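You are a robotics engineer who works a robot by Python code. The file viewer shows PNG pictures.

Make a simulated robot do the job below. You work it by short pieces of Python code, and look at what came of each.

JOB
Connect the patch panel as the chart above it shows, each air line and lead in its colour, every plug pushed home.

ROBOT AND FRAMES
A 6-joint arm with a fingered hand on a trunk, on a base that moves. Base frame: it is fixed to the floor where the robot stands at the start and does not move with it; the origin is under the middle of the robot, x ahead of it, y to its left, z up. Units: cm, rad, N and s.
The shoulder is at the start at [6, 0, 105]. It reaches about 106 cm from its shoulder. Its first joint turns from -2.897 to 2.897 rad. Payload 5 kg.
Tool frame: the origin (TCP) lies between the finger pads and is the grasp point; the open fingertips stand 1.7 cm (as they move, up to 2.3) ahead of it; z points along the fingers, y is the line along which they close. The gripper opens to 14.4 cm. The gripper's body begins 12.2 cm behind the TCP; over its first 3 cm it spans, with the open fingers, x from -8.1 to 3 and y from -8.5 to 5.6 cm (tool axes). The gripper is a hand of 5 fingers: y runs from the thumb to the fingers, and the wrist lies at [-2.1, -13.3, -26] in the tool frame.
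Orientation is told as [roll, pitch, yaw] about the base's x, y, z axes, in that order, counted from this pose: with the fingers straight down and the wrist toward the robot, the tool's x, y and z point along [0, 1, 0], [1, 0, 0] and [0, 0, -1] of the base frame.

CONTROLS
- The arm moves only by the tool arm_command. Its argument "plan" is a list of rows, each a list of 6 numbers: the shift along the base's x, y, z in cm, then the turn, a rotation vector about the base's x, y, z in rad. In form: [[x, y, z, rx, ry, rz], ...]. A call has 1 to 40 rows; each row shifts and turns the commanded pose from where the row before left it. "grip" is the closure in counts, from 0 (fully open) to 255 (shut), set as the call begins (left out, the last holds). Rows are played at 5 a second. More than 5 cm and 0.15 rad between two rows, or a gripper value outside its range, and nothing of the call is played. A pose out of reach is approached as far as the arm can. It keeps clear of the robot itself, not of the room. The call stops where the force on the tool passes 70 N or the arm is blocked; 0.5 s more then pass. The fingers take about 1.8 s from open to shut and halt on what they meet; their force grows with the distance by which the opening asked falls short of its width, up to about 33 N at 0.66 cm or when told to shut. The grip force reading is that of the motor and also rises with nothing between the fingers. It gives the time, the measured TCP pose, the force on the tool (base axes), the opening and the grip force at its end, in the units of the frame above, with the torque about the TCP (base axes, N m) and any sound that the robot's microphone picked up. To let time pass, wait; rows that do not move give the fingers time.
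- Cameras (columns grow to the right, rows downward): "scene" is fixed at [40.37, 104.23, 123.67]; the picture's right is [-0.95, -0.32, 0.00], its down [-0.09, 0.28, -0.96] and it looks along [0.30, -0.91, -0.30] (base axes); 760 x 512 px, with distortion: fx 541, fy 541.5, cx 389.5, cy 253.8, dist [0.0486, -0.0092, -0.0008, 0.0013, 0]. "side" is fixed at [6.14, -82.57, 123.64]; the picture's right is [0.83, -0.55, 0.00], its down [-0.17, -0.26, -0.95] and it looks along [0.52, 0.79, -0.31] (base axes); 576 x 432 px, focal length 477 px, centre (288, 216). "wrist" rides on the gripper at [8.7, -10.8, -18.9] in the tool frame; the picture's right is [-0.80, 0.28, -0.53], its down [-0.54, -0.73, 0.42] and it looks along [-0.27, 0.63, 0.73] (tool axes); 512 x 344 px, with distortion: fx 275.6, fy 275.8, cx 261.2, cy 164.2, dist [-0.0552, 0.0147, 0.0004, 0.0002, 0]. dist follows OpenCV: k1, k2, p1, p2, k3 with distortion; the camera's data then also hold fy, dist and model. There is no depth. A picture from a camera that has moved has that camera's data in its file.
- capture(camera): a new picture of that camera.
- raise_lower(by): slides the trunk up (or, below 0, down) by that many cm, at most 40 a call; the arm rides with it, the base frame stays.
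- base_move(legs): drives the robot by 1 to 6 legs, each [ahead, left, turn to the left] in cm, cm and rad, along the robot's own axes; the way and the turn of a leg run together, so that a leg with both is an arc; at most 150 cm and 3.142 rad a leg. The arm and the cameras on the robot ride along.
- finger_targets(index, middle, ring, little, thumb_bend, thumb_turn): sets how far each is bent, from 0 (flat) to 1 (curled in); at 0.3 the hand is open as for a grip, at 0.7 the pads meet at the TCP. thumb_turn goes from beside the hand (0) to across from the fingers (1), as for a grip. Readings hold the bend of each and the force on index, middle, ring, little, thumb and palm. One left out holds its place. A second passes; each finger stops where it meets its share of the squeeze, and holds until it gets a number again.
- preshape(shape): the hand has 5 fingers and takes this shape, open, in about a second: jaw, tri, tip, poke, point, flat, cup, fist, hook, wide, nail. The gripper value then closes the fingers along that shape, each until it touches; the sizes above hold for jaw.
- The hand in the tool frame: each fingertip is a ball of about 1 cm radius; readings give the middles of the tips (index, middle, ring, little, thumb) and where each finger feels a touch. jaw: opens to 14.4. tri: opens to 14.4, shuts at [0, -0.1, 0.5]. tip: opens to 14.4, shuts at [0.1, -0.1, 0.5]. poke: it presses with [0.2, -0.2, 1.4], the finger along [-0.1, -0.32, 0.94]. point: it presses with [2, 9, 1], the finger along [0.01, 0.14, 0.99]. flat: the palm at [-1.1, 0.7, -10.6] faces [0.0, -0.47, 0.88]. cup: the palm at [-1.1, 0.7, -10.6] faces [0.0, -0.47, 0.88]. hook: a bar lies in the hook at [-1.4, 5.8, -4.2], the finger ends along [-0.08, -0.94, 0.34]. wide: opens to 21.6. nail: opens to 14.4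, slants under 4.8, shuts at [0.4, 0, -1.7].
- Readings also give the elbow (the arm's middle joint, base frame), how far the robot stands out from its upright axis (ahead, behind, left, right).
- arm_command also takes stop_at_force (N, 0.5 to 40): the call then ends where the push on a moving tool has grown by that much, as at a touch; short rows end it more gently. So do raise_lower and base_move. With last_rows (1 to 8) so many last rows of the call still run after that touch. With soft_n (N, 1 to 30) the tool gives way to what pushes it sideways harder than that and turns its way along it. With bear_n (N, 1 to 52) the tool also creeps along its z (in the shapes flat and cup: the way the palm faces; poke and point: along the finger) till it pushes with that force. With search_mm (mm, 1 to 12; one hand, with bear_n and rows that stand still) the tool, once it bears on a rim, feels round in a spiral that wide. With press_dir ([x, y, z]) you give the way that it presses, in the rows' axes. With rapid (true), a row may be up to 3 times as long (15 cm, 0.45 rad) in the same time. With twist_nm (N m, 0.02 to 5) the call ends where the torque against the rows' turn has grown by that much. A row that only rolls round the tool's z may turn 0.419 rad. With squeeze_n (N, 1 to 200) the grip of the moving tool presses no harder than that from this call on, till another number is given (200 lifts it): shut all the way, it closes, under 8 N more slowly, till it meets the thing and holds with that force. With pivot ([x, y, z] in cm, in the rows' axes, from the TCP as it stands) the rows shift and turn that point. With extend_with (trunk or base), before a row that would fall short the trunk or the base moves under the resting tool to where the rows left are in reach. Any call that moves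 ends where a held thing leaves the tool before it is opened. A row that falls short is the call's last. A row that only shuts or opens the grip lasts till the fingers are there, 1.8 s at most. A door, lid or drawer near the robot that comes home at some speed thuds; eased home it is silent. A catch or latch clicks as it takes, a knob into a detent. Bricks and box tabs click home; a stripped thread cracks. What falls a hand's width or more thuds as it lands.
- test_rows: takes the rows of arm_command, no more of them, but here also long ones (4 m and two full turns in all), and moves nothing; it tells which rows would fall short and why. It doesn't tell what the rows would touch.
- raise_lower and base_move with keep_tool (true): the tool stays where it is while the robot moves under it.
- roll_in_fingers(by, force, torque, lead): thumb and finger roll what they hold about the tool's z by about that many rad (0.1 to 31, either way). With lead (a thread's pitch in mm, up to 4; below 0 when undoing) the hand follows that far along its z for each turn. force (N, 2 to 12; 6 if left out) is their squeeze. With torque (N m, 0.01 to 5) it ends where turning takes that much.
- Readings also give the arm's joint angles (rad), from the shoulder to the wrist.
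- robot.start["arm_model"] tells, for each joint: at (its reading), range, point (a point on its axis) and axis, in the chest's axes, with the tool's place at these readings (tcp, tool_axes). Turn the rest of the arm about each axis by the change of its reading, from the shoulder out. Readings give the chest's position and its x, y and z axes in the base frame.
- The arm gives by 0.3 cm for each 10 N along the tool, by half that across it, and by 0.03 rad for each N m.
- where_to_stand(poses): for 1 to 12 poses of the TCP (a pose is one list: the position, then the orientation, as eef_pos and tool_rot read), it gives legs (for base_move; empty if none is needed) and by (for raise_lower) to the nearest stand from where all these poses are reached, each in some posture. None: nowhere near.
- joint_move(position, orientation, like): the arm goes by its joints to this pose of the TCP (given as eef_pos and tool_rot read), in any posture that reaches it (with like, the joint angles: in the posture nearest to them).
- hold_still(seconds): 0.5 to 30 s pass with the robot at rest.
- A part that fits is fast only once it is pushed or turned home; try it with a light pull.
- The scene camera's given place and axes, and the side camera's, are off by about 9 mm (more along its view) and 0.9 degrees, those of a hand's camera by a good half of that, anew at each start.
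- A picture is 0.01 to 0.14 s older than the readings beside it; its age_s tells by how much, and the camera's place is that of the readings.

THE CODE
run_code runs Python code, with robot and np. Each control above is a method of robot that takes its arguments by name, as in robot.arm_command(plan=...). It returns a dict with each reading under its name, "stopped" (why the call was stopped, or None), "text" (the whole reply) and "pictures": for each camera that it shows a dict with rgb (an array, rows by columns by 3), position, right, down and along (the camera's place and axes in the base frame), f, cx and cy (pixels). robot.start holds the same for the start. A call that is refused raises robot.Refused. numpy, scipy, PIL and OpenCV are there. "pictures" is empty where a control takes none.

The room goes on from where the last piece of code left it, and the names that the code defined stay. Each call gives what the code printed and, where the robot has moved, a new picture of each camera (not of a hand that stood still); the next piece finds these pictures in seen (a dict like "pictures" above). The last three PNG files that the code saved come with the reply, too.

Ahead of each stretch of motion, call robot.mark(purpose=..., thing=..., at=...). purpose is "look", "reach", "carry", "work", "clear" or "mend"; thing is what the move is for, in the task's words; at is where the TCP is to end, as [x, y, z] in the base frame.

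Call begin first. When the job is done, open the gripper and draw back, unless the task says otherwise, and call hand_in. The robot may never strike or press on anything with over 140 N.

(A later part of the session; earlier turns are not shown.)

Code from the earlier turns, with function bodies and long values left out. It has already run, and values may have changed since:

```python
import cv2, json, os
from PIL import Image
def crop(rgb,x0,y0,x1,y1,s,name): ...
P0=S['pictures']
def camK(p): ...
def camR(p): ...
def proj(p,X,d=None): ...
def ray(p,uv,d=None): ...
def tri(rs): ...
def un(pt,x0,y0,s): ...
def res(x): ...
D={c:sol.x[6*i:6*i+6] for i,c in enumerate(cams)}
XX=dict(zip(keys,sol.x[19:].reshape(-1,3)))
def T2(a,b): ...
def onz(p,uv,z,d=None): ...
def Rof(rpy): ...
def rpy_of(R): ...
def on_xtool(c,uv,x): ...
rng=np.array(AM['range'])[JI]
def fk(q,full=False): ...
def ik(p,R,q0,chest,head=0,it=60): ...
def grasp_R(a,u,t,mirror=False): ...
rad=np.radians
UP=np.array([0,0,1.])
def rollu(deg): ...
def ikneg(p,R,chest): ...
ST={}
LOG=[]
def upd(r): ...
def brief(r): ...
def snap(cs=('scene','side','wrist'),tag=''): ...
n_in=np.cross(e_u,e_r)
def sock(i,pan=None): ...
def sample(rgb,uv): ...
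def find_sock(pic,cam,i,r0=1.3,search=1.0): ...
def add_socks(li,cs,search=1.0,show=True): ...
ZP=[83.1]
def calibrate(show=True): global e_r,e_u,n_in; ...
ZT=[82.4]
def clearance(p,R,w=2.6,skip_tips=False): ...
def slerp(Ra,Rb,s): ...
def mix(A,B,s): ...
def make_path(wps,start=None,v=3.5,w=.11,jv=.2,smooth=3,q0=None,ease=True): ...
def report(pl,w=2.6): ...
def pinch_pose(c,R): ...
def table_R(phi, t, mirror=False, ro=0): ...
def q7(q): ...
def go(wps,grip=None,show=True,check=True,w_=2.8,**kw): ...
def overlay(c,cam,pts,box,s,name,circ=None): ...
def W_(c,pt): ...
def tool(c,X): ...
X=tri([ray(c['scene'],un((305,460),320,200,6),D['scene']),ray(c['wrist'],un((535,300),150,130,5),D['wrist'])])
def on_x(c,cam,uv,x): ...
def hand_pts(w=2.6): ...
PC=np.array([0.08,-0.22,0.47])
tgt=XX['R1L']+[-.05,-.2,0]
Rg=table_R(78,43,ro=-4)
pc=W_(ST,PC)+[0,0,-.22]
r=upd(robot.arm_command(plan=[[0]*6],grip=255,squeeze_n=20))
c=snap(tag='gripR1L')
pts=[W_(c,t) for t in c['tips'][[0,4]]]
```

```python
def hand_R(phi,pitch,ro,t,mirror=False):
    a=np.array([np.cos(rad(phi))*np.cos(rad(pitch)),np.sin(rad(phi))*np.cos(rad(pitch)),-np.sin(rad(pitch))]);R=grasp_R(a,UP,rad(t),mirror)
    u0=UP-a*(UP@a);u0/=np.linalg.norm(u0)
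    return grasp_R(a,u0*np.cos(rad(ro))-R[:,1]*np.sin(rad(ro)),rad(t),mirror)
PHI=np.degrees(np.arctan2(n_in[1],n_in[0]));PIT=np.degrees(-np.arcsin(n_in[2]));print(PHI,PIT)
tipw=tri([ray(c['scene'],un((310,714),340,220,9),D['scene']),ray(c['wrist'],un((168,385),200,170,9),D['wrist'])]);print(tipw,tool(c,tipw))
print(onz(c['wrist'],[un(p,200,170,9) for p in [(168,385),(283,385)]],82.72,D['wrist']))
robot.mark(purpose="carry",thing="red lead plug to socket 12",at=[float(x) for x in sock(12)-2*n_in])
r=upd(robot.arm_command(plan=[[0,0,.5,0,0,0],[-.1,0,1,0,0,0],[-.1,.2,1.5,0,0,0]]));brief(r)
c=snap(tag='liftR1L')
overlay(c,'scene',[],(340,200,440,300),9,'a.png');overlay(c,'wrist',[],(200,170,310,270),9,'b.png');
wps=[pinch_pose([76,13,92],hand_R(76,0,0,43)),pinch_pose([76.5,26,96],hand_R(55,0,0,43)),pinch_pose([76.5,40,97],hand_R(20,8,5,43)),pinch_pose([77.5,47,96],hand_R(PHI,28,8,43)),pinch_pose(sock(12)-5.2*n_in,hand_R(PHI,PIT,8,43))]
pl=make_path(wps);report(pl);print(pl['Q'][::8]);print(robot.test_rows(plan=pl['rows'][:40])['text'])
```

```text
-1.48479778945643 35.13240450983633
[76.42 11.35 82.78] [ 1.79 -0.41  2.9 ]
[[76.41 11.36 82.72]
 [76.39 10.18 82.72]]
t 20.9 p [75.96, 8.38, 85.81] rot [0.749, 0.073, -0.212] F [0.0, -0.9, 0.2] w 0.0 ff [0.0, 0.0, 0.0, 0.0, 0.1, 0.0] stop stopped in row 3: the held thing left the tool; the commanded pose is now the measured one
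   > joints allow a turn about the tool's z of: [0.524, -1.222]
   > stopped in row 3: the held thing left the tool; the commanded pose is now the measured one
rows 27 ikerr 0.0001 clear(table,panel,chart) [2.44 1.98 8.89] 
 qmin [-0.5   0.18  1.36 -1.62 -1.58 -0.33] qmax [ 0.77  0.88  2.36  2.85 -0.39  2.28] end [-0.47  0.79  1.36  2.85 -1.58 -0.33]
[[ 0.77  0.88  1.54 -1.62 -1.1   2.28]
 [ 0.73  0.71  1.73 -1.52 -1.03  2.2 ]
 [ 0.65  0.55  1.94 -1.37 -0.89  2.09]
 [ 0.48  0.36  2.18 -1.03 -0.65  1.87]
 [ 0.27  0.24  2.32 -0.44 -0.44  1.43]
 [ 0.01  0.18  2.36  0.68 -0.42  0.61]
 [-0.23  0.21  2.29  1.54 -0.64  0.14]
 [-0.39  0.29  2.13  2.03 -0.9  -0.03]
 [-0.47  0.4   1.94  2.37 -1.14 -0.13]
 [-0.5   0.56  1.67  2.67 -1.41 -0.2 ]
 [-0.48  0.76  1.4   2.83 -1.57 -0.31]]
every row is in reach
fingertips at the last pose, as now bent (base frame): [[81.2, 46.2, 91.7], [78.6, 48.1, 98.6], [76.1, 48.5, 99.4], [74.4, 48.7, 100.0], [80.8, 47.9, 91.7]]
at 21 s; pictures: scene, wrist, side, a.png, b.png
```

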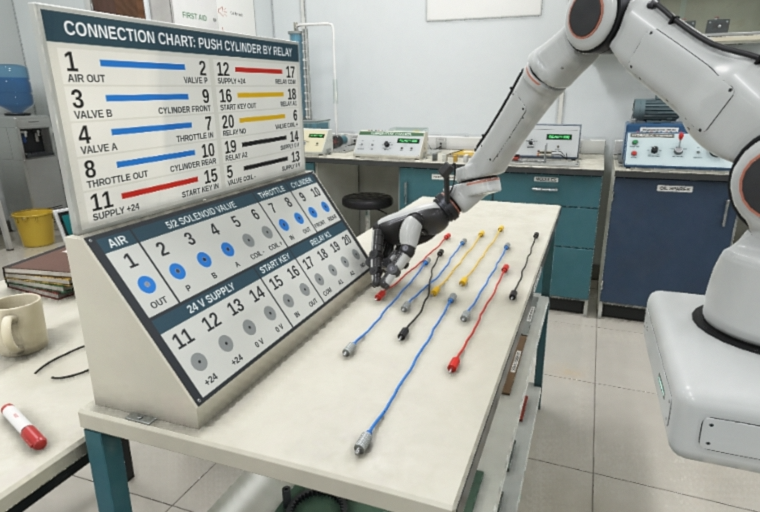

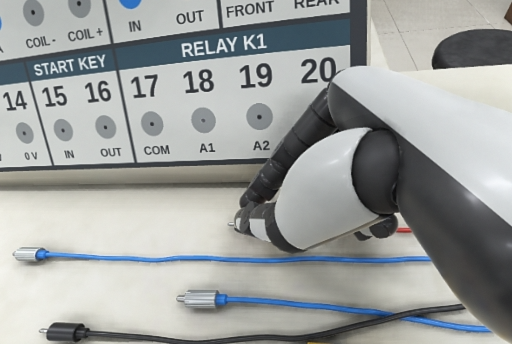

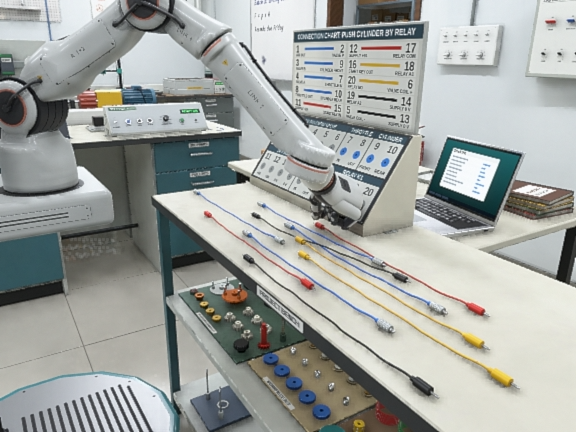

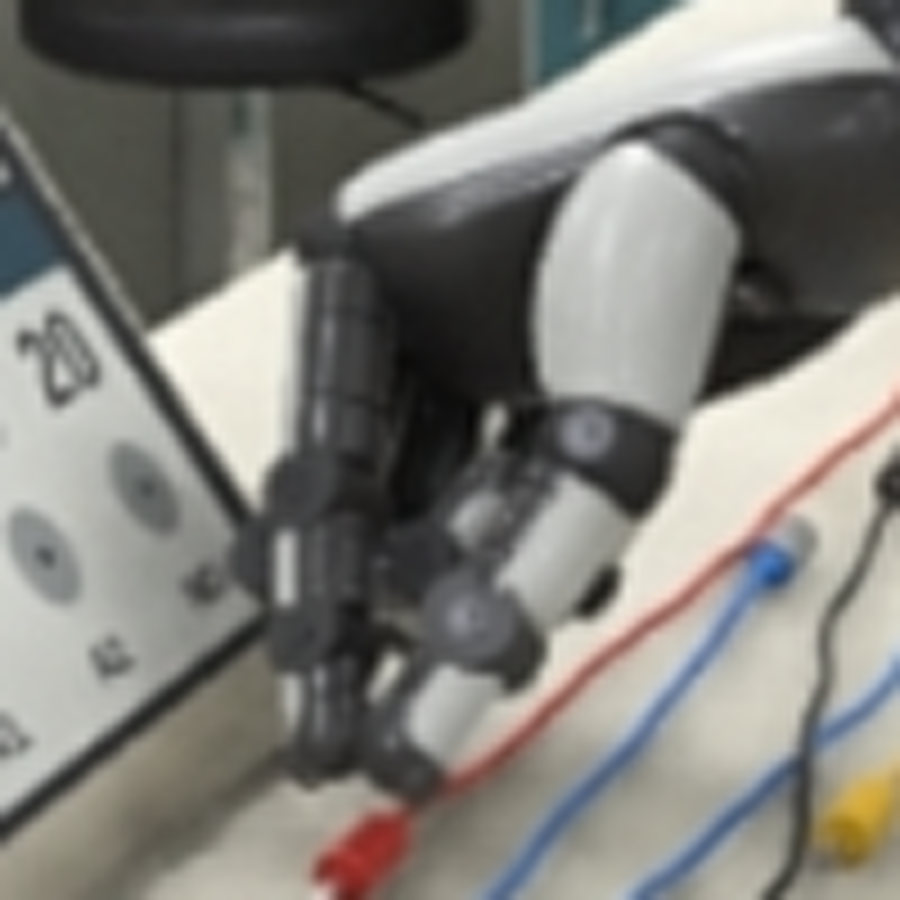

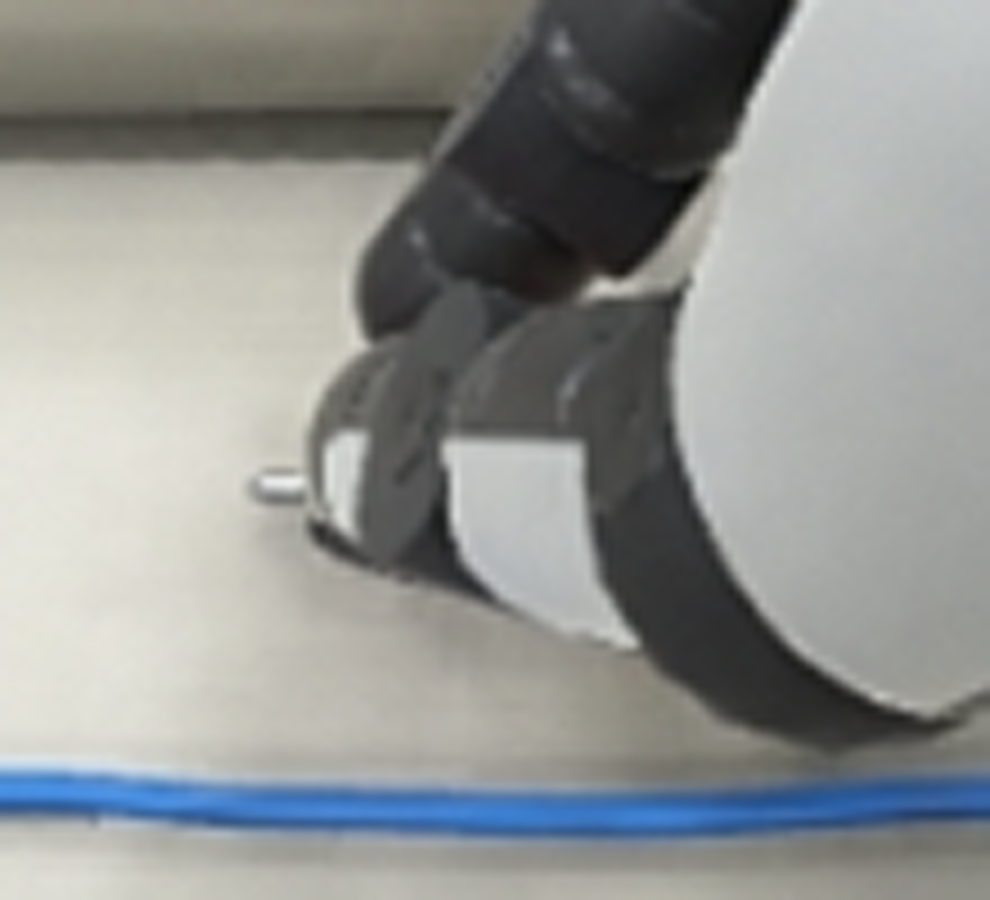

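```python
robot.mark(purpose="mend",thing="red lead plug",at=[72,8.2,91])
r=go([pinch_pose([72,8.6,91],table_R(82,35))],v=2,w_=1)
r=upd(robot.preshape(shape="nail"));print(r['fingertips'],r['width'])
r=go([pinch_pose([75,8.9,86.5],table_R(82,33))],v=1.2,grip=208,w_=3);print(r['text'])
c=snap(tag='nail')
pts=[W_(c,t) for t in c['tips'][[0,4]]]
overlay(c,'scene',pts,(340,205,440,305),10,'a.png');overlay(c,'wrist',pts,(180,150,320,280),7,'b.png');overlay(c,'side',pts,(280,170,380,245),9,'c.png');
```

```text
rows 5 ikerr 0.0000 clear(table,panel,chart) [ 2.49  1.98 15.96] 
 qmin [ 0.77  0.67  1.54 -1.68 -1.1   2.15] qmax [ 0.79  0.88  1.71 -1.62 -1.07  2.28] end [ 0.79  0.67  1.71 -1.68 -1.07  2.15]
test: every row is in reach
fingertips at the last pose, as now bent (base frame): [[73.0, 8.6, 91.0], [71.0, 3.4, 96.1], [70.1, 1.0, 95.7], [69.7, -0.8, 95.5], [71.2, 8.6, 91.0]]
t 22.4 p [72.11, 8.19, 91.24] rot [0.606, 0.002, -0.145] F [0.0, -0.1, 0.0] w 0.0 ff [0.0, 0.0, 0.1, 0.0, 0.1, 0.0] stop None
   > joints allow a turn about the tool's z of: [0.524, -1.571]
   miss [-0.06 -0.05 -0.1 ] [-0.26  0.15 -0.31] q [ 0.79  0.67  1.71 -1.69 -1.06  2.15]
[[0.01, 7.81, 0.54], [-1.23, -0.54, -6.89], [-3.56, -0.84, -8.46], [-5.21, -1.1, -9.2], [0.08, -7.6, 0.49]] 13.2
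rows 6 ikerr 0.0000 clear(table,panel,chart) [ 3.48  3.43 16.45] 
 qmin [ 0.74  0.67  1.64 -1.69 -1.06  2.09] qmax [ 0.79  0.78  1.71 -1.67 -0.98  2.15] end [ 0.74  0.78  1.64 -1.67 -0.98  2.09]
test: every row is in reach
fingertips at the last pose, as now bent (base frame): [[83.3, 7.7, 86.6], [74.1, 4.0, 91.9], [73.3, 1.3, 91.8], [72.9, -0.5, 91.7], [67.1, 9.9, 86.6]]
t 25.2 p [75.15, 8.53, 86.95] rot [0.581, -0.005, -0.134] F [-0.2, 1.2, -0.3] w 3.92 ff [0.0, 0.0, 0.0, 0.0, 0.0, 0.1] stop None
   > joints allow a turn about the tool's z of: [0.524, -1.571]
   miss [-0.02 -0.02  0.1 ] [ 0.25 -0.32  0.32] q [ 0.74  0.78  1.63 -1.66 -0.99  2.09]
t: 25.2
eef_pos: [75.15, 8.53, 86.95]
tool_rot: [0.581, -0.005, -0.134]
force: [-0.2, 1.2, -0.3]
moment: [0.01, -0.02, 0.02]
width: 3.92
grip_force: 2.0
shape: nail
bend: [0.71, 0.93, 0.95, 0.96, 0.48, 1.0]
finger forces: [0.0, 0.0, 0.0, 0.0, 0.0, 0.1]
fingertips: [[0.36, 2.4, -1.63], [-1.23, -0.57, -6.69], [-3.63, -0.93, -7.83], [-5.11, -1.07, -8.84], [0.21, -3.0, -1.72]]
joint angles: [0.744, 0.777, 0.0, 1.632, -1.662, -0.995, 2.086]
elbow: [37.31, 14.93, 135.64]
joints allow a turn about the tool's z of: [0.524, -1.571]
trunk travel left (down, up): [-53.9, 5.1]
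robot x, y, heading: [11.14, 33.63, 0.0]
stands out: [72.3, 31.9, 31.9, 45.4]
chest position: [11.1, 33.65, 112.93]
chest axes: [[1.0, 0.0, -0.0011], [0.0, 1.0, 0.0008], [0.0011, -0.0008, 1.0]]
at 25 s; pictures: scene, wrist, side, a.png, b.png, c.png
```

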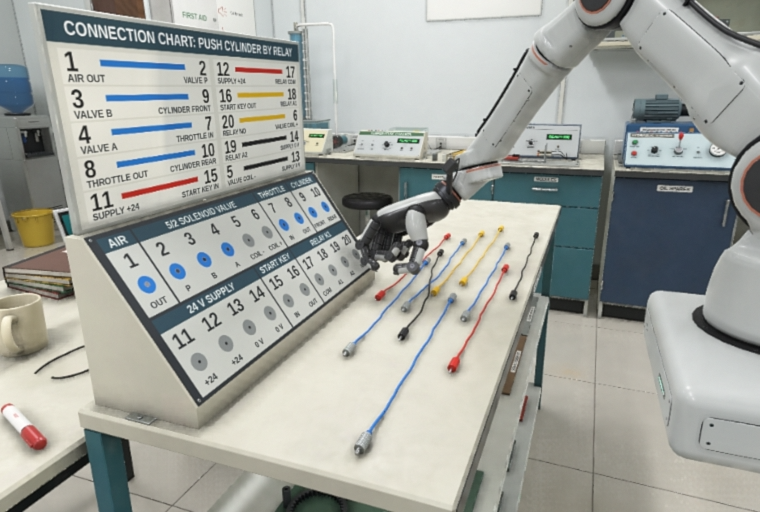

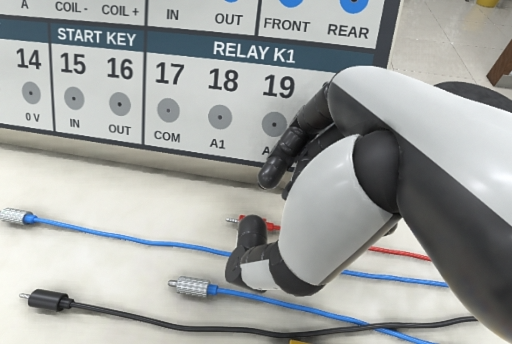

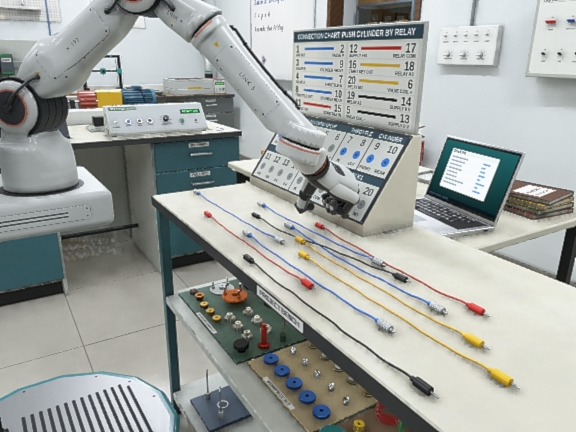

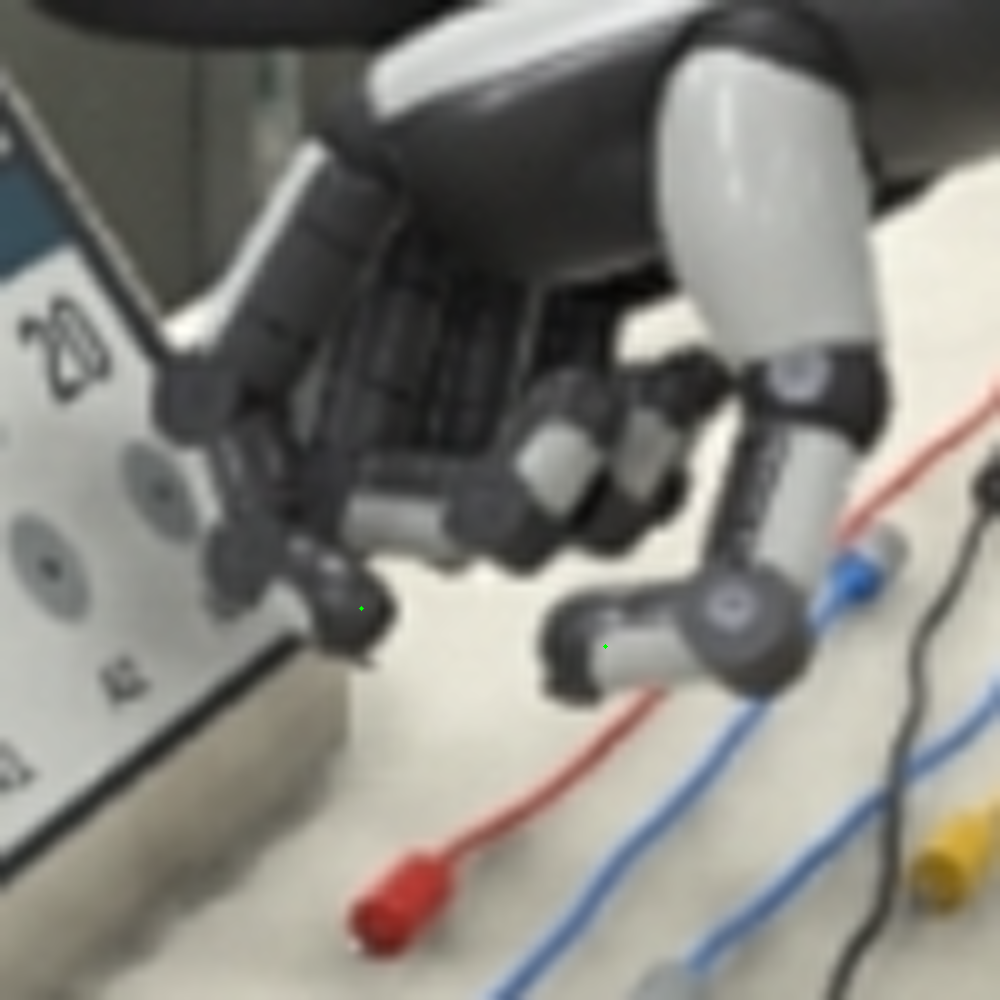

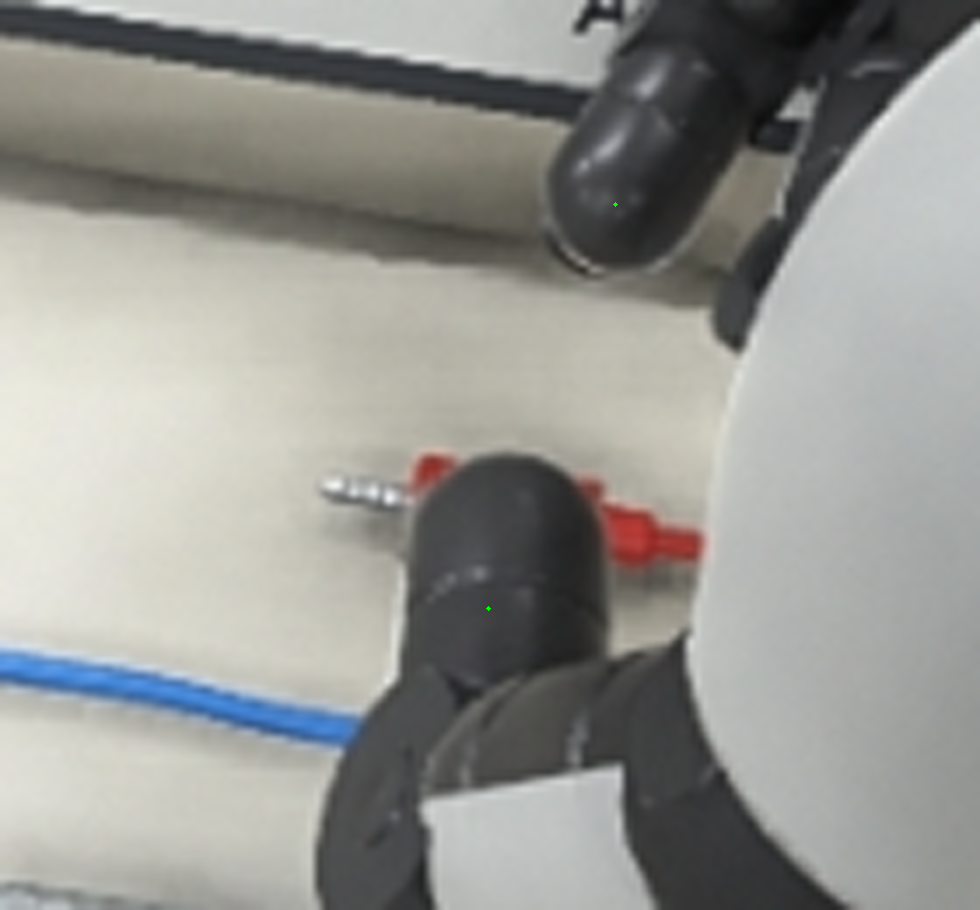

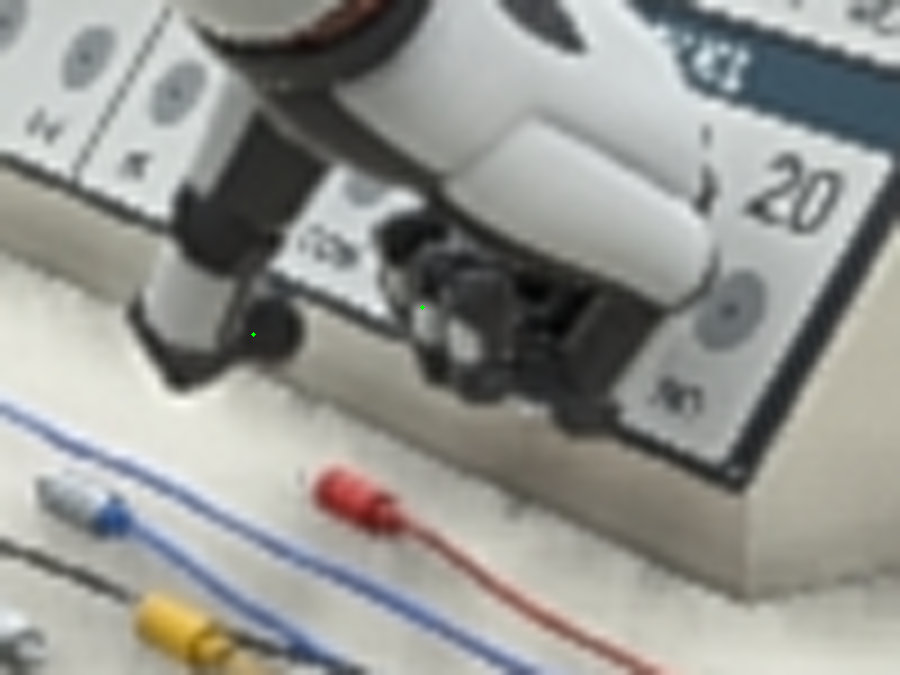

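```python
for nm,pt,x in [('thtip',(590,640),.2),('thIP',(748,628),.3),('thMCP',(815,395),.8),('thbase',(770,130),1.2),('itip',(352,615),.36),('iDIP',(250,565),.7),('iPIP',(205,400),1.2),('iMCP',(355,140),1.8),('mDIP',(495,520),-1.3)]:print(nm,on_x(c,'scene',un(pt,340,205,10),x))
print('itip',tool(c,tri([ray(c['scene'],un((352,615),340,205,10),D['scene']),ray(c['wrist'],un((620,195),180,150,7),D['wrist'])])))
print('thtip',tool(c,tri([ray(c['scene'],un((590,640),340,205,10),D['scene']),ray(c['wrist'],un((512,552),180,150,7),D['wrist'])])))
print('thIP face',tool(c,tri([ray(c['scene'],un((733,605),340,205,10),D['scene']),ray(c['wrist'],un((385,822),180,150,7),D['wrist'])])))
print('inail',tool(c,tri([ray(c['scene'],un((368,662),340,205,10),D['scene']),ray(c['wrist'],un((580,262),180,150,7),D['wrist'])])))
q=onz(c['wrist'],[un(p,180,150,7) for p in [(318,487),(412,497),(598,522),(655,540)]],82.72,D['wrist']);print(q)
print('blue',onz(c['wrist'],[un(p,180,150,7) for p in [(100,678),(340,728)]]+[(360,275)],82.25,D['wrist']))
print('base edge',onz(c['wrist'],[un(p,180,150,7) for p in [(100,178),(400,222),(700,270)]],82.02,D['wrist']))
```

```text
thtip [ 0.2  -2.64 -1.78]
thIP [ 0.3  -5.92 -2.52]
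thMCP [ 0.8  -6.3  -7.26]
thbase [  1.2   -4.12 -12.45]
itip [ 0.36  2.55 -1.46]
iDIP [ 0.7   4.93 -2.06]
iPIP [ 1.2   6.7  -5.22]
iMCP [  1.8    4.59 -10.98]
mDIP [-1.3   0.8  -4.27]
itip [ 0.27  2.63 -1.49]
thtip [ 0.18 -2.5  -1.83]
thIP face [ 0.94 -5.79 -2.77]
inail [ 0.09  2.1  -0.63]
[[76.22 11.43 82.72]
 [76.29 10.1  82.72]
 [76.34  7.47 82.72]
 [76.2   6.65 82.72]]
blue [[73.16 13.72 82.25]
 [73.03 10.4  82.25]
 [72.96 -1.6  82.25]]
base edge [[81.53 16.44 82.02]
 [81.49 11.43 82.02]
 [81.38  6.56 82.02]]
at 25 s; pictures: none, as the robot has not moved
```

```python
def hand_pts(w=2.4):
    d=(3.92-w)/2;P_=[]
    def seg(a,b,r,n=4):
        for s in np.linspace(0,1,n):P_.append([*(np.array(a)*(1-s)+np.array(b)*s),r])
    it,idp,ipp=(.3,2.6-d,-1.55),(.7,4.9-.9*d,-2.1),(1.2,6.7-.55*d,-5.1)
    tt,tip_,tm=(.2,-2.6+d,-1.75),(.3,-5.9+d,-2.55),(.8,-6.3+.55*d,-7.2)
    seg(it,idp,.9,3);seg(idp,ipp,1);seg(ipp,(1.8,4.4,-11),1.1)
    seg(tt,tip_,1,3);seg(tip_,tm,1.2);seg((.8,-5.8+.5*d,-8),(1,-3.9,-12.5),1.9)
    for a,b,m in [((-1.4,4.2,-4),(-1.3,.6,-4.4),(-1.4,4.2,-11)),((-3.8,3.9,-4.7),(-3.7,0,-5.1),(-4,4.2,-11.2)),((-6,2.8,-6.2),(-5.7,-.4,-6.1),(-7,3.3,-11.8))]:
        seg(a,b,1);seg(a,m,1.1)
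    seg((-6,3,-12.5),(-4.5,-5,-17),2.2);seg((1,3,-12.5),(0,-5,-17),2.2);seg((-2.1,-7,-18),(-2.1,-13.3,-26),4.5)
    P_.append([9.1,-11.7,-20,2.5])
    return np.array(P_)
PC=np.array([0.27,0.0,-1.65])
XX['R1L']=np.array([76.3,8.8,82.72])
for t in (25,30,33,36):
  for phi,ro in [(90,0),(75,0),(70,0),(65,0),(65,-3),(60,-3)]:
    print(t,phi,ro,clearance(*pinch_pose(XX['R1L']+[-.15,0,.4],table_R(phi,t,ro=ro)),w=2.6,skip_tips=True))
for t in (25,30,35):
  for i,ro in [(12,0),(12,-15),(12,20),(4,20),(4,35),(4,50)]:
    print('ins',t,i,ro,clearance(*pinch_pose(sock(i)-1.5*n_in,hand_R(PHI,PIT,ro,t)),w=2.2,skip_tips=True))
for t in (50,55,58):
  for i,ro in [(15,0),(15,-15),(7,0),(7,-15),(7,15)]:
    print('mir',t,i,ro,clearance(*pinch_pose(sock(i)-1.5*n_in,hand_R(PHI,PIT,ro,t,True)),w=2.2,skip_tips=True))
  print('  table',clearance(*pinch_pose(XX['R2R']+[0,0,.4],table_R(-90,t,True)),w=2.2,skip_tips=True))
```

```text
25 90 0 (array([ 0.46, -0.92, 13.33]), (np.int64(0), np.int64(6), np.int64(6)))
25 75 0 (array([ 0.46, -0.65, 13.66]), (np.int64(0), np.int64(6), np.int64(6)))
25 70 0 (array([ 0.46, -0.49, 13.87]), (np.int64(0), np.int64(4), np.int64(6)))
25 65 0 (array([ 0.46, -0.32, 14.11]), (np.int64(0), np.int64(4), np.int64(6)))
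25 65 -3 (array([ 0.29, -0.61, 13.95]), (np.int64(0), np.int64(6), np.int64(6)))
25 60 -3 (array([ 0.29, -0.39, 14.25]), (np.int64(0), np.int64(4), np.int64(6)))
30 90 0 (array([ 0.47, -0.97, 13.32]), (np.int64(0), np.int64(6), np.int64(6)))
30 75 0 (array([ 0.47, -0.63, 13.73]), (np.int64(0), np.int64(6), np.int64(6)))
30 70 0 (array([ 0.47, -0.46, 13.96]), (np.int64(0), np.int64(4), np.int64(6)))
30 65 0 (array([ 0.47, -0.27, 14.24]), (np.int64(0), np.int64(4), np.int64(6)))
30 65 -3 (array([ 0.3 , -0.54, 14.08]), (np.int64(0), np.int64(6), np.int64(6)))
30 60 -3 (array([ 0.3 , -0.32, 14.4 ]), (np.int64(0), np.int64(4), np.int64(6)))
33 90 0 (array([ 0.34, -1.  , 13.32]), (np.int64(32), np.int64(6), np.int64(6)))
33 75 0 (array([ 0.34, -0.63, 13.78]), (np.int64(32), np.int64(6), np.int64(6)))
33 70 0 (array([ 0.34, -0.44, 14.02]), (np.int64(32), np.int64(4), np.int64(6)))
33 65 0 (array([ 0.34, -0.25, 14.31]), (np.int64(32), np.int64(4), np.int64(6)))
33 65 -3 (array([ 0.14, -0.51, 14.15]), (np.int64(32), np.int64(4), np.int64(6)))
33 60 -3 (array([ 0.14, -0.29, 14.49]), (np.int64(32), np.int64(4), np.int64(6)))
36 90 0 (array([-0.  , -1.04, 13.31]), (np.int64(40), np.int64(6), np.int64(6)))
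36 75 0 (array([-0.  , -0.63, 13.82]), (np.int64(40), np.int64(6), np.int64(6)))
36 70 0 (array([-0.  , -0.43, 14.08]), (np.int64(40), np.int64(4), np.int64(6)))
36 65 0 (array([-0.  , -0.23, 14.38]), (np.int64(40), np.int64(4), np.int64(6)))
36 65 -3 (array([-0.15, -0.49, 14.23]), (np.int64(40), np.int64(4), np.int64(6)))
36 60 -3 (array([-0.15, -0.26, 14.58]), (np.int64(40), np.int64(4), np.int64(6)))
ins 25 12 0 (array([ 6.81, -0.6 , -0.46]), (np.int64(0), np.int64(56), np.int64(56)))
ins 25 12 -15 (array([ 6.05,  0.3 , -1.81]), (np.int64(2), np.int64(2), np.int64(56)))
ins 25 12 20 (array([5.8 , 0.3 , 5.66]), (np.int64(12), np.int64(2), np.int64(56)))
ins 25 4 20 (array([15.66,  0.3 , -4.39]), (np.int64(12), np.int64(2), np.int64(56)))
ins 25 4 35 (array([14.62, -0.22, -1.42]), (np.int64(12), np.int64(56), np.int64(56)))
ins 25 4 50 (array([13.71, -0.35,  1.95]), (np.int64(12), np.int64(56), np.int64(56)))
ins 30 12 0 (array([6.83, 0.35, 1.02]), (np.int64(0), np.int64(2), np.int64(56)))
ins 30 12 -15 (array([ 6.09,  0.35, -0.32]), (np.int64(2), np.int64(2), np.int64(56)))
ins 30 12 20 (array([5.82, 0.35, 5.64]), (np.int64(12), np.int64(2), np.int64(56)))
ins 30 4 20 (array([15.67,  0.35, -2.91]), (np.int64(12), np.int64(2), np.int64(56)))
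ins 30 4 35 (array([14.64,  0.35,  0.06]), (np.int64(12), np.int64(2), np.int64(56)))
ins 30 4 50 (array([13.73,  0.35,  2.66]), (np.int64(12), np.int64(2), np.int64(6)))
ins 35 12 0 (array([6.85, 0.41, 2.58]), (np.int64(0), np.int64(2), np.int64(56)))
ins 35 12 -15 (array([6.13, 0.41, 1.24]), (np.int64(2), np.int64(2), np.int64(56)))
ins 35 12 20 (array([5.83, 0.41, 5.58]), (np.int64(12), np.int64(2), np.int64(56)))
ins 35 4 20 (array([15.68,  0.41, -1.35]), (np.int64(12), np.int64(2), np.int64(56)))
ins 35 4 35 (array([14.65,  0.41,  1.6 ]), (np.int64(12), np.int64(2), np.int64(56)))
ins 35 4 50 (array([13.75,  0.41,  2.93]), (np.int64(12), np.int64(2), np.int64(6)))
mir 50 15 0 (array([ 6.79, -0.14,  7.97]), (np.int64(0), np.int64(40), np.int64(40)))
mir 50 15 -15 (array([ 6.03, -0.14,  8.42]), (np.int64(2), np.int64(40), np.int64(39)))
mir 50 7 0 (array([16.64, -0.14,  1.03]), (np.int64(0), np.int64(40), np.int64(40)))
mir 50 7 -15 (array([15.89, -0.14,  1.48]), (np.int64(2), np.int64(40), np.int64(39)))
mir 50 7 15 (array([16.01, -0.14,  0.77]), (np.int64(12), np.int64(40), np.int64(40)))
  table (array([ 0.08, 19.15, 34.5 ]), (np.int64(2), np.int64(6), np.int64(6)))
mir 55 15 0 (array([6.77, 0.53, 8.51]), (np.int64(0), np.int64(40), np.int64(40)))
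mir 55 15 -15 (array([5.99, 0.53, 8.94]), (np.int64(2), np.int64(40), np.int64(39)))
mir 55 7 0 (array([16.62,  0.53,  1.58]), (np.int64(0), np.int64(40), np.int64(40)))
mir 55 7 -15 (array([15.84,  0.53,  2.01]), (np.int64(2), np.int64(40), np.int64(39)))
mir 55 7 15 (array([15.99,  0.53,  1.31]), (np.int64(12), np.int64(40), np.int64(40)))
  table (array([ 0.03, 19.15, 34.5 ]), (np.int64(2), np.int64(6), np.int64(6)))
mir 58 15 0 (array([6.75, 0.83, 8.85]), (np.int64(0), np.int64(32), np.int64(40)))
mir 58 15 -15 (array([5.96, 0.83, 9.27]), (np.int64(2), np.int64(32), np.int64(39)))
mir 58 7 0 (array([16.61,  0.83,  1.92]), (np.int64(0), np.int64(32), np.int64(40)))
mir 58 7 -15 (array([15.81,  0.83,  2.34]), (np.int64(2), np.int64(32), np.int64(39)))
mir 58 7 15 (array([15.97,  0.83,  1.65]), (np.int64(12), np.int64(32), np.int64(40)))
  table (array([-0.  , 19.16, 34.51]), (np.int64(2), np.int64(6), np.int64(6)))
at 25 s; pictures: none, as the robot has not moved
```

```python
def ikb(p,R,chest,sgn):
    seeds=([.3,.8,1.5,2.5,-1.5,.5],[.3,.6,1.6,-1.2,-1,2],[0,.7,1.4,1,-.7,0]) if sgn<0 else ([.3,.8,1.5,-1.3,1.6,2.3],[.3,.6,1.6,1,1,-1.6],[0,.7,1.4,-.3,.7,.5])
    for q0 in seeds:
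        q,e=ik(p,R,q0,np.array(chest,float),it=40)
        if e<1e-3 and q[4]*sgn>0: return q
    return None
def marg(q):return None if q is None else round(float(np.minimum(q-rng[:,0],rng[:,1]-q)[[2,3,5]].min()),2)
import time;t0=time.time()
poses={k:pinch_pose(XX[k],table_R(-90,33,ro=-4)) for k in ['R1R','K1R','B1R','B2R','Y1R','Y2R','B4R','R2R','K2R','B3R']}
poses.update({'i%d'%i:pinch_pose(sock(i)-1.5*n_in,hand_R(PHI,PIT,ro,33)) for i,ro in [(11,0),(15,0),(20,0),(1,40),(5,40),(10,40)]})
print(list(poses))
for z in (100,113):
  for y in (-15,0,15,33):
    for sgn in (-1,1):
        print(z,y,sgn,[marg(ikb(*poses[k],[11,y,z],sgn)) for k in poses])
print(time.time()-t0)
```

```text
['R1R', 'K1R', 'B1R', 'B2R', 'Y1R', 'Y2R', 'B4R', 'R2R', 'K2R', 'B3R', 'i11', 'i15', 'i20', 'i1', 'i5', 'i10']
100 -15 -1 [None, None, None, None, None, None, None, 0.03, None, 0.49, None, None, None, None, None, None]
100 -15 1 [0.39, 0.21, 0.24, 0.21, 0.24, 0.26, 0.01, None, 0.08, None, None, None, 0.81, None, None, None]
100 0 -1 [None, None, None, None, None, None, None, None, 0.1, 0.19, None, None, None, None, None, 0.32]
100 0 1 [0.59, 0.32, 0.3, 0.37, 0.44, 0.49, 0.17, None, 0.26, None, None, None, 1.14, None, None, 1.01]
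100 15 -1 [None, None, None, None, None, None, 0.01, None, 0.12, None, None, None, None, None, 0.11, 0.53]
100 15 1 [None, 0.51, 0.44, 0.63, 0.58, 0.25, 0.37, 0.1, 0.52, 0.0, None, 0.82, 1.24, None, 0.37, 1.12]
100 33 -1 [None, None, None, None, None, None, None, 0.04, None, None, None, None, 0.0, None, 0.39, 0.72]
100 33 1 [None, None, 0.47, None, None, None, 0.72, 0.33, None, 0.16, 0.59, 1.16, 1.12, None, 1.06, 1.16]
113 -15 -1 [None, None, 0.09, None, None, None, None, None, 0.12, 0.32, None, None, None, None, None, 0.13]
113 -15 1 [0.19, 0.02, 0.03, 0.01, 0.04, 0.05, None, 0.09, None, None, None, None, 0.91, None, None, 0.51]
113 0 -1 [None, None, None, None, None, 0.05, 0.03, None, 0.24, 0.05, None, None, None, None, None, 0.39]
113 0 1 [0.41, 0.13, 0.1, 0.18, 0.25, 0.3, None, 0.0, 0.03, None, None, None, 1.22, None, None, 1.08]
113 15 -1 [None, None, None, None, None, None, 0.12, 0.03, 0.23, None, None, None, 0.06, None, 0.16, 0.62]
113 15 1 [None, 0.32, 0.25, 0.45, 0.49, None, 0.16, None, 0.32, None, None, 0.93, 1.22, None, 0.57, 1.09]
113 33 -1 [None, None, None, None, None, None, 0.06, 0.16, None, None, None, None, 0.15, None, 0.46, 0.87]
113 33 1 [None, None, 0.32, None, None, None, 0.61, 0.11, None, None, 0.74, 1.23, 1.2, None, 1.1, 1.04]
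3.6425042152404785
at 25 s; pictures: none, as the robot has not moved
```

```python
add_socks(len(LOG)-1,['wrist'],show=False);add_socks(4,['wrist'],show=False);calibrate();XX['R1L']=np.array([76.3,8.8,82.72]);print(XX['R2R'],XX['R2L'])
def topview(pics,x0,x1,y0,y1,s=12,z=None,name=None,grid=True):
    # bench seen from above: +x up, +y to the left
    z=ZP[0] if z is None else z
    xs=np.arange(x1,x0,-1/s);ys=np.arange(y1,y0,-1/s);Yg,Xg=np.meshgrid(ys,xs);out=[]
    for pic,cam in pics:
        X=np.c_[Xg.ravel(),Yg.ravel(),np.full(Xg.size,z)];uv=proj(pic,X,D[cam]).astype(np.float32)
        dv=X-pic['position'];uv[dv@pic['along']<.55*np.linalg.norm(dv,axis=1)]=-50
        im=cv2.remap(pic['rgb'],uv[:,0].reshape(Xg.shape),uv[:,1].reshape(Xg.shape),cv2.INTER_CUBIC)
        if grid:
            st=5 if (y1-y0)>22 else 2
            for x in range(int(np.ceil(x0/st)*st),int(x1)+1,st):
                cv2.putText(im,str(x),(2,int((x1-x)*s)+4),0,.45,(200,0,200),1)
                for y in range(int(np.ceil(y0/st)*st),int(y1)+1,st):cv2.circle(im,(int(round((y1-y)*s)),int(round((x1-x)*s))),1,(200,0,200),-1)
            for y in range(int(np.ceil(y0/st)*st),int(y1)+1,st):cv2.putText(im,str(y),(int((y1-y)*s)-8,12),0,.45,(200,0,200),1)
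        out.append(im)
    im=np.vstack(out)
    if name:Image.fromarray(im).save(name)
    return im
topview([(P0['wrist'],'wrist'),(LOG[1]['wrist'],'wrist')],46,84,-56,40,s=14,name='a.png')
Rg=table_R(-90,33,ro=-3)
pre=pinch_pose(XX['R2R']+[0,0,19],Rg)
qg=ikb(*pre,ST['chest'],1);print(ST['q'],qg,ikb(*pinch_pose(XX['R2R'],Rg),ST['chest']-[0,0,11],1))
if qg is not None:
  for s in np.linspace(0,1,11):
    p,R=fk(ST['q']*(1-s)+qg*s);print(round(s,1),p+ST['chest'],clearance(p+ST['chest'],R,4)[0])
```

```text
cost 32.0 439
[[-0.47  0.57 -0.34 -0.1  -0.67 -0.1 ]
 [ 0.14 -0.04  0.5  -0.39 -0.07 -0.65]
 [ 0.46  1.14 -0.28 -0.17  0.39 -0.43]]
sd [0.16 0.18 0.23 0.08 0.07 0.07 0.29 0.12 0.13]
pan [92.17 52.52 98.53] 5.597 12.062 [ 81.8  -2.1 -57.5] zp 82.67 dl max [0.01 0.03 0.03 0.02 0.04 0.07]
[ 54.44 -16.43  82.67] [55.71 31.94 82.67]
[ 0.74  0.78  1.63 -1.66 -0.99  2.09] [ 0.61  0.62  1.5  -1.27  1.66  2.53] [ 0.61  0.73  1.53 -1.24  1.53  2.69]
0.0 [75.18  8.53 87.04] [ 5.58  2.67 14.12]
0.1 [79.12  2.91 87.75] [ 6.32  0.15 10.98]
0.2 [81.41 -3.14 88.94] [ 7.5  2.8 10. ]
0.3 [81.94 -9.13 90.47] [ 8.99  4.67 11.27]
0.4 [ 80.76 -14.58  92.17] [10.66  6.37 14.79]
0.5 [ 78.03 -19.05  93.9 ] [12.37 10.1  17.74]
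0.6 [ 74.07 -22.14  95.52] [14.   13.16 18.37]
0.7 [ 69.27 -23.59  96.94] [15.46 15.33 20.  ]
0.8 [ 64.09 -23.24  98.14] [16.63 17.98 22.47]
0.9 [ 59.01 -21.03  99.17] [17.6  21.98 25.49]
1.0 [ 54.52 -17.1  100.14] [18.55 25.84 25.39]
at 25 s; pictures: a.png
```

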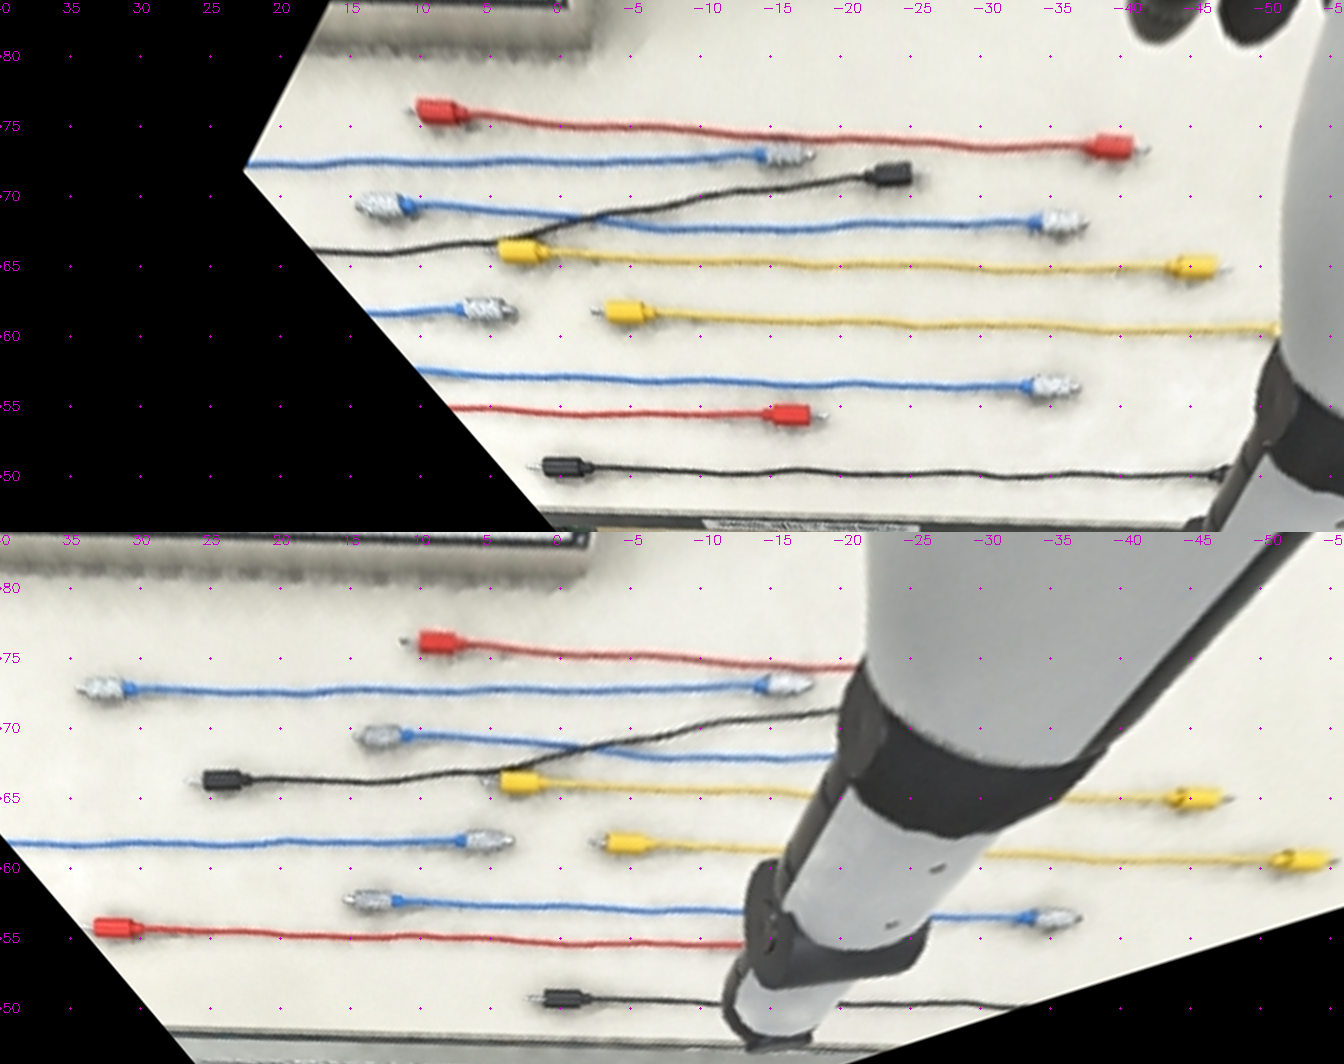

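```python
for pos in ([55.5,20,82.7],[55,12,82.7],[62,5.4,82.7]):
  for ch in ([11,33.7,113],[11,33.7,100],[11,33.7,92],[11,45,100],[0,33.7,100],[3,42,100],[11,10,105]):
    print(pos,ch,[ikb(*pinch_pose(pos,table_R(-90,33,ro=-2)),ch,s) for s in (1,-1)])
for ch in ([11,33.7,113],[11,33.7,100],[11,33.7,92]):
    print(ch,ikb(*pinch_pose(XX['R2L'],table_R(90,33)),ch,-1),ikb(*pinch_pose([56,67,92],table_R(80,33)),ch,-1),ikb(*pinch_pose(sock(11)-1.5*n_in,hand_R(PHI,PIT,0,33)),ch,1))
topview([(LOG[1]['wrist'],'wrist'),(LOG[1]['scene'],'scene')],50,61,24,40,s=40,name='a.png');
```

```text
[55.5, 20, 82.7] [11, 33.7, 113] [None, None]
[55.5, 20, 82.7] [11, 33.7, 100] [None, None]
[55.5, 20, 82.7] [11, 33.7, 92] [array([-0.03,  0.36,  1.86, -1.09,  1.99,  2.85]), None]
[55.5, 20, 82.7] [11, 45, 100] [array([ 0.19,  0.51,  1.86, -1.09,  1.7 ,  2.93]), None]
[55.5, 20, 82.7] [0, 33.7, 100] [array([-0.02,  0.74,  1.46, -1.1 ,  2.01,  2.84]), None]
[55.5, 20, 82.7] [3, 42, 100] [array([ 0.11,  0.68,  1.57, -1.12,  1.87,  2.83]), None]
[55.5, 20, 82.7] [11, 10, 105] [None, array([-0.46,  0.71,  1.67, -2.67, -1.89,  1.33])]
[55, 12, 82.7] [11, 33.7, 113] [None, None]
[55, 12, 82.7] [11, 33.7, 100] [array([ 0.13,  0.49,  1.9 , -1.06,  1.71,  2.97]), None]
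[55, 12, 82.7] [11, 33.7, 92] [array([ 0.13,  0.36,  1.86, -1.14,  1.91,  2.79]), None]
[55, 12, 82.7] [11, 45, 100] [array([ 0.34,  0.55,  1.8 , -1.15,  1.64,  2.85]), None]
[55, 12, 82.7] [0, 33.7, 100] [array([ 0.1 ,  0.74,  1.47, -1.14,  1.93,  2.79]), None]
[55, 12, 82.7] [3, 42, 100] [array([ 0.25,  0.7 ,  1.53, -1.17,  1.82,  2.76]), None]
[55, 12, 82.7] [11, 10, 105] [None, array([-0.33,  0.64,  1.81, -2.81, -1.79,  1.21])]
[62, 5.4, 82.7] [11, 33.7, 113] [None, None]
[62, 5.4, 82.7] [11, 33.7, 100] [array([ 0.22,  0.67,  1.59, -1.15,  1.8 ,  2.8 ]), None]
[62, 5.4, 82.7] [11, 33.7, 92] [array([ 0.22,  0.55,  1.56, -1.23,  1.98,  2.63]), None]
[62, 5.4, 82.7] [11, 45, 100] [array([ 0.4 ,  0.75,  1.44, -1.22,  1.76,  2.67]), None]
[62, 5.4, 82.7] [0, 33.7, 100] [array([ 0.19,  0.97,  1.06, -1.29,  2.11,  2.54]), None]
[62, 5.4, 82.7] [3, 42, 100] [array([ 0.31,  0.94,  1.11, -1.29,  1.98,  2.53]), None]
[62, 5.4, 82.7] [11, 10, 105] [None, None]
[11, 33.7, 113] [ 0.59  0.52  2.48 -1.1  -0.93  1.26] [-0.72  0.19  2.53  0.62 -0.51  0.69] [-0.46  1.13  0.8  -1.17  1.92  1.52]
[11, 33.7, 100] [ 0.59  0.07  2.54 -1.5  -0.92  1.81] [-0.72 -0.17  2.47  1.74 -0.23 -0.62] [-0.46  1.02  0.67 -1.35  2.22  1.23]
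[11, 33.7, 92] [ 0.59 -0.15  2.5  -1.71 -1.01  2.18] [-0.72 -0.31  2.37  2.58 -0.38 -1.4 ] [-0.46  1.09  0.35 -1.7   2.64  0.78]
at 25 s; pictures: a.png
```

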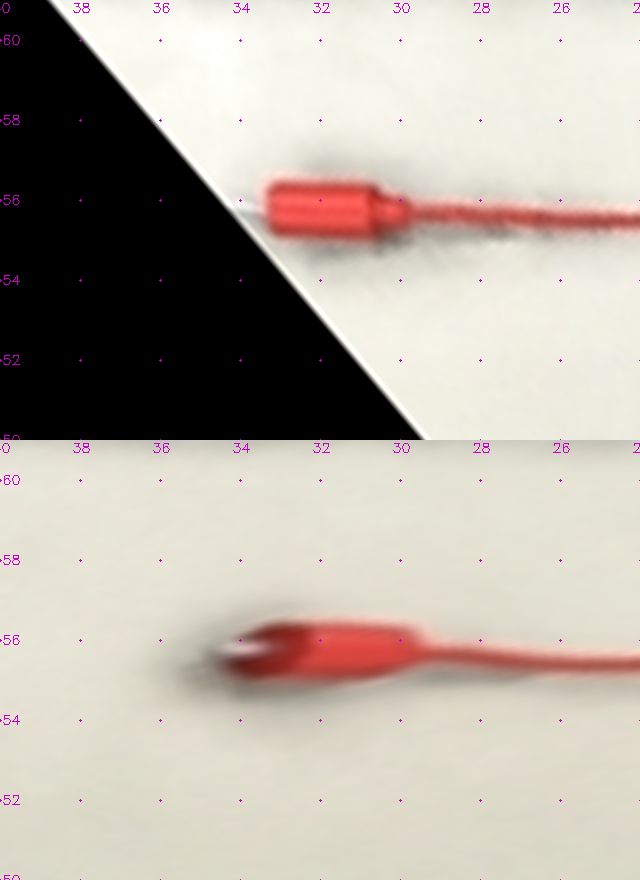

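```python
topview([(P0['wrist'],'wrist'),(P0['side'],'side')],68,80,-46,-30,s=40,name='a.png');print(XX['R1R'])
ch=np.array([11,6,112.9])
Rg=table_R(-89,33,ro=-1)
pre=pinch_pose(XX['R1R']+[-1,1,14],Rg)
qg=ikb(*pre,ch,1);print(ST['q'],qg,ikb(*pinch_pose(XX['R1R'],Rg),ch-[0,0,7],1),ikb(*pinch_pose(sock(17)-1.5*n_in,hand_R(PHI,PIT,0,33)),ch-[0,0,7],1),ikb(*pinch_pose([84,-53,92],hand_R(-40,10,0,33)),ch-[0,0,7],1))
for s in np.linspace(0,1,11):
    p,R=fk(ST['q']*(1-s)+qg*s);print(round(s,1),p+ch,clearance(p+ch,R,4)[0])
```

```text
[ 73.54 -39.56  82.67]
[ 0.74  0.78  1.63 -1.66 -0.99  2.09] [ 0.4   1.14  0.72 -1.44  2.14  2.24] [ 0.41  1.33  0.55 -1.42  2.11  2.26] [-0.39  0.91  1.01 -1.17  1.88  1.48] None
0.0 [ 75.08 -19.12  87.01] [ 5.55 17.03 17.72]
0.1 [ 81.35 -26.14  86.77] [ 5.29 20.18 21.92]
0.2 [ 85.75 -33.33  87.61] [ 6.01 20.63 20.63]
0.3 [ 88.15 -40.05  89.25] [ 7.47 23.27 23.27]
0.4 [ 88.59 -45.71  91.31] [ 9.21 26.03 26.03]
0.5 [ 87.32 -49.81  93.37] [11.04 25.03 25.03]
0.6 [ 84.74 -51.99  95.05] [12.69 23.81 23.81]
0.7 [ 81.38 -52.01  96.09] [13.92 22.37 22.37]
0.8 [ 77.86 -49.81  96.38] [14.52 20.75 20.75]
0.9 [ 74.75 -45.48  95.98] [14.35 18.94 18.94]
1.0 [ 72.58 -39.23  95.14] [13.64 16.96 16.96]
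at 25 s; pictures: a.png
```

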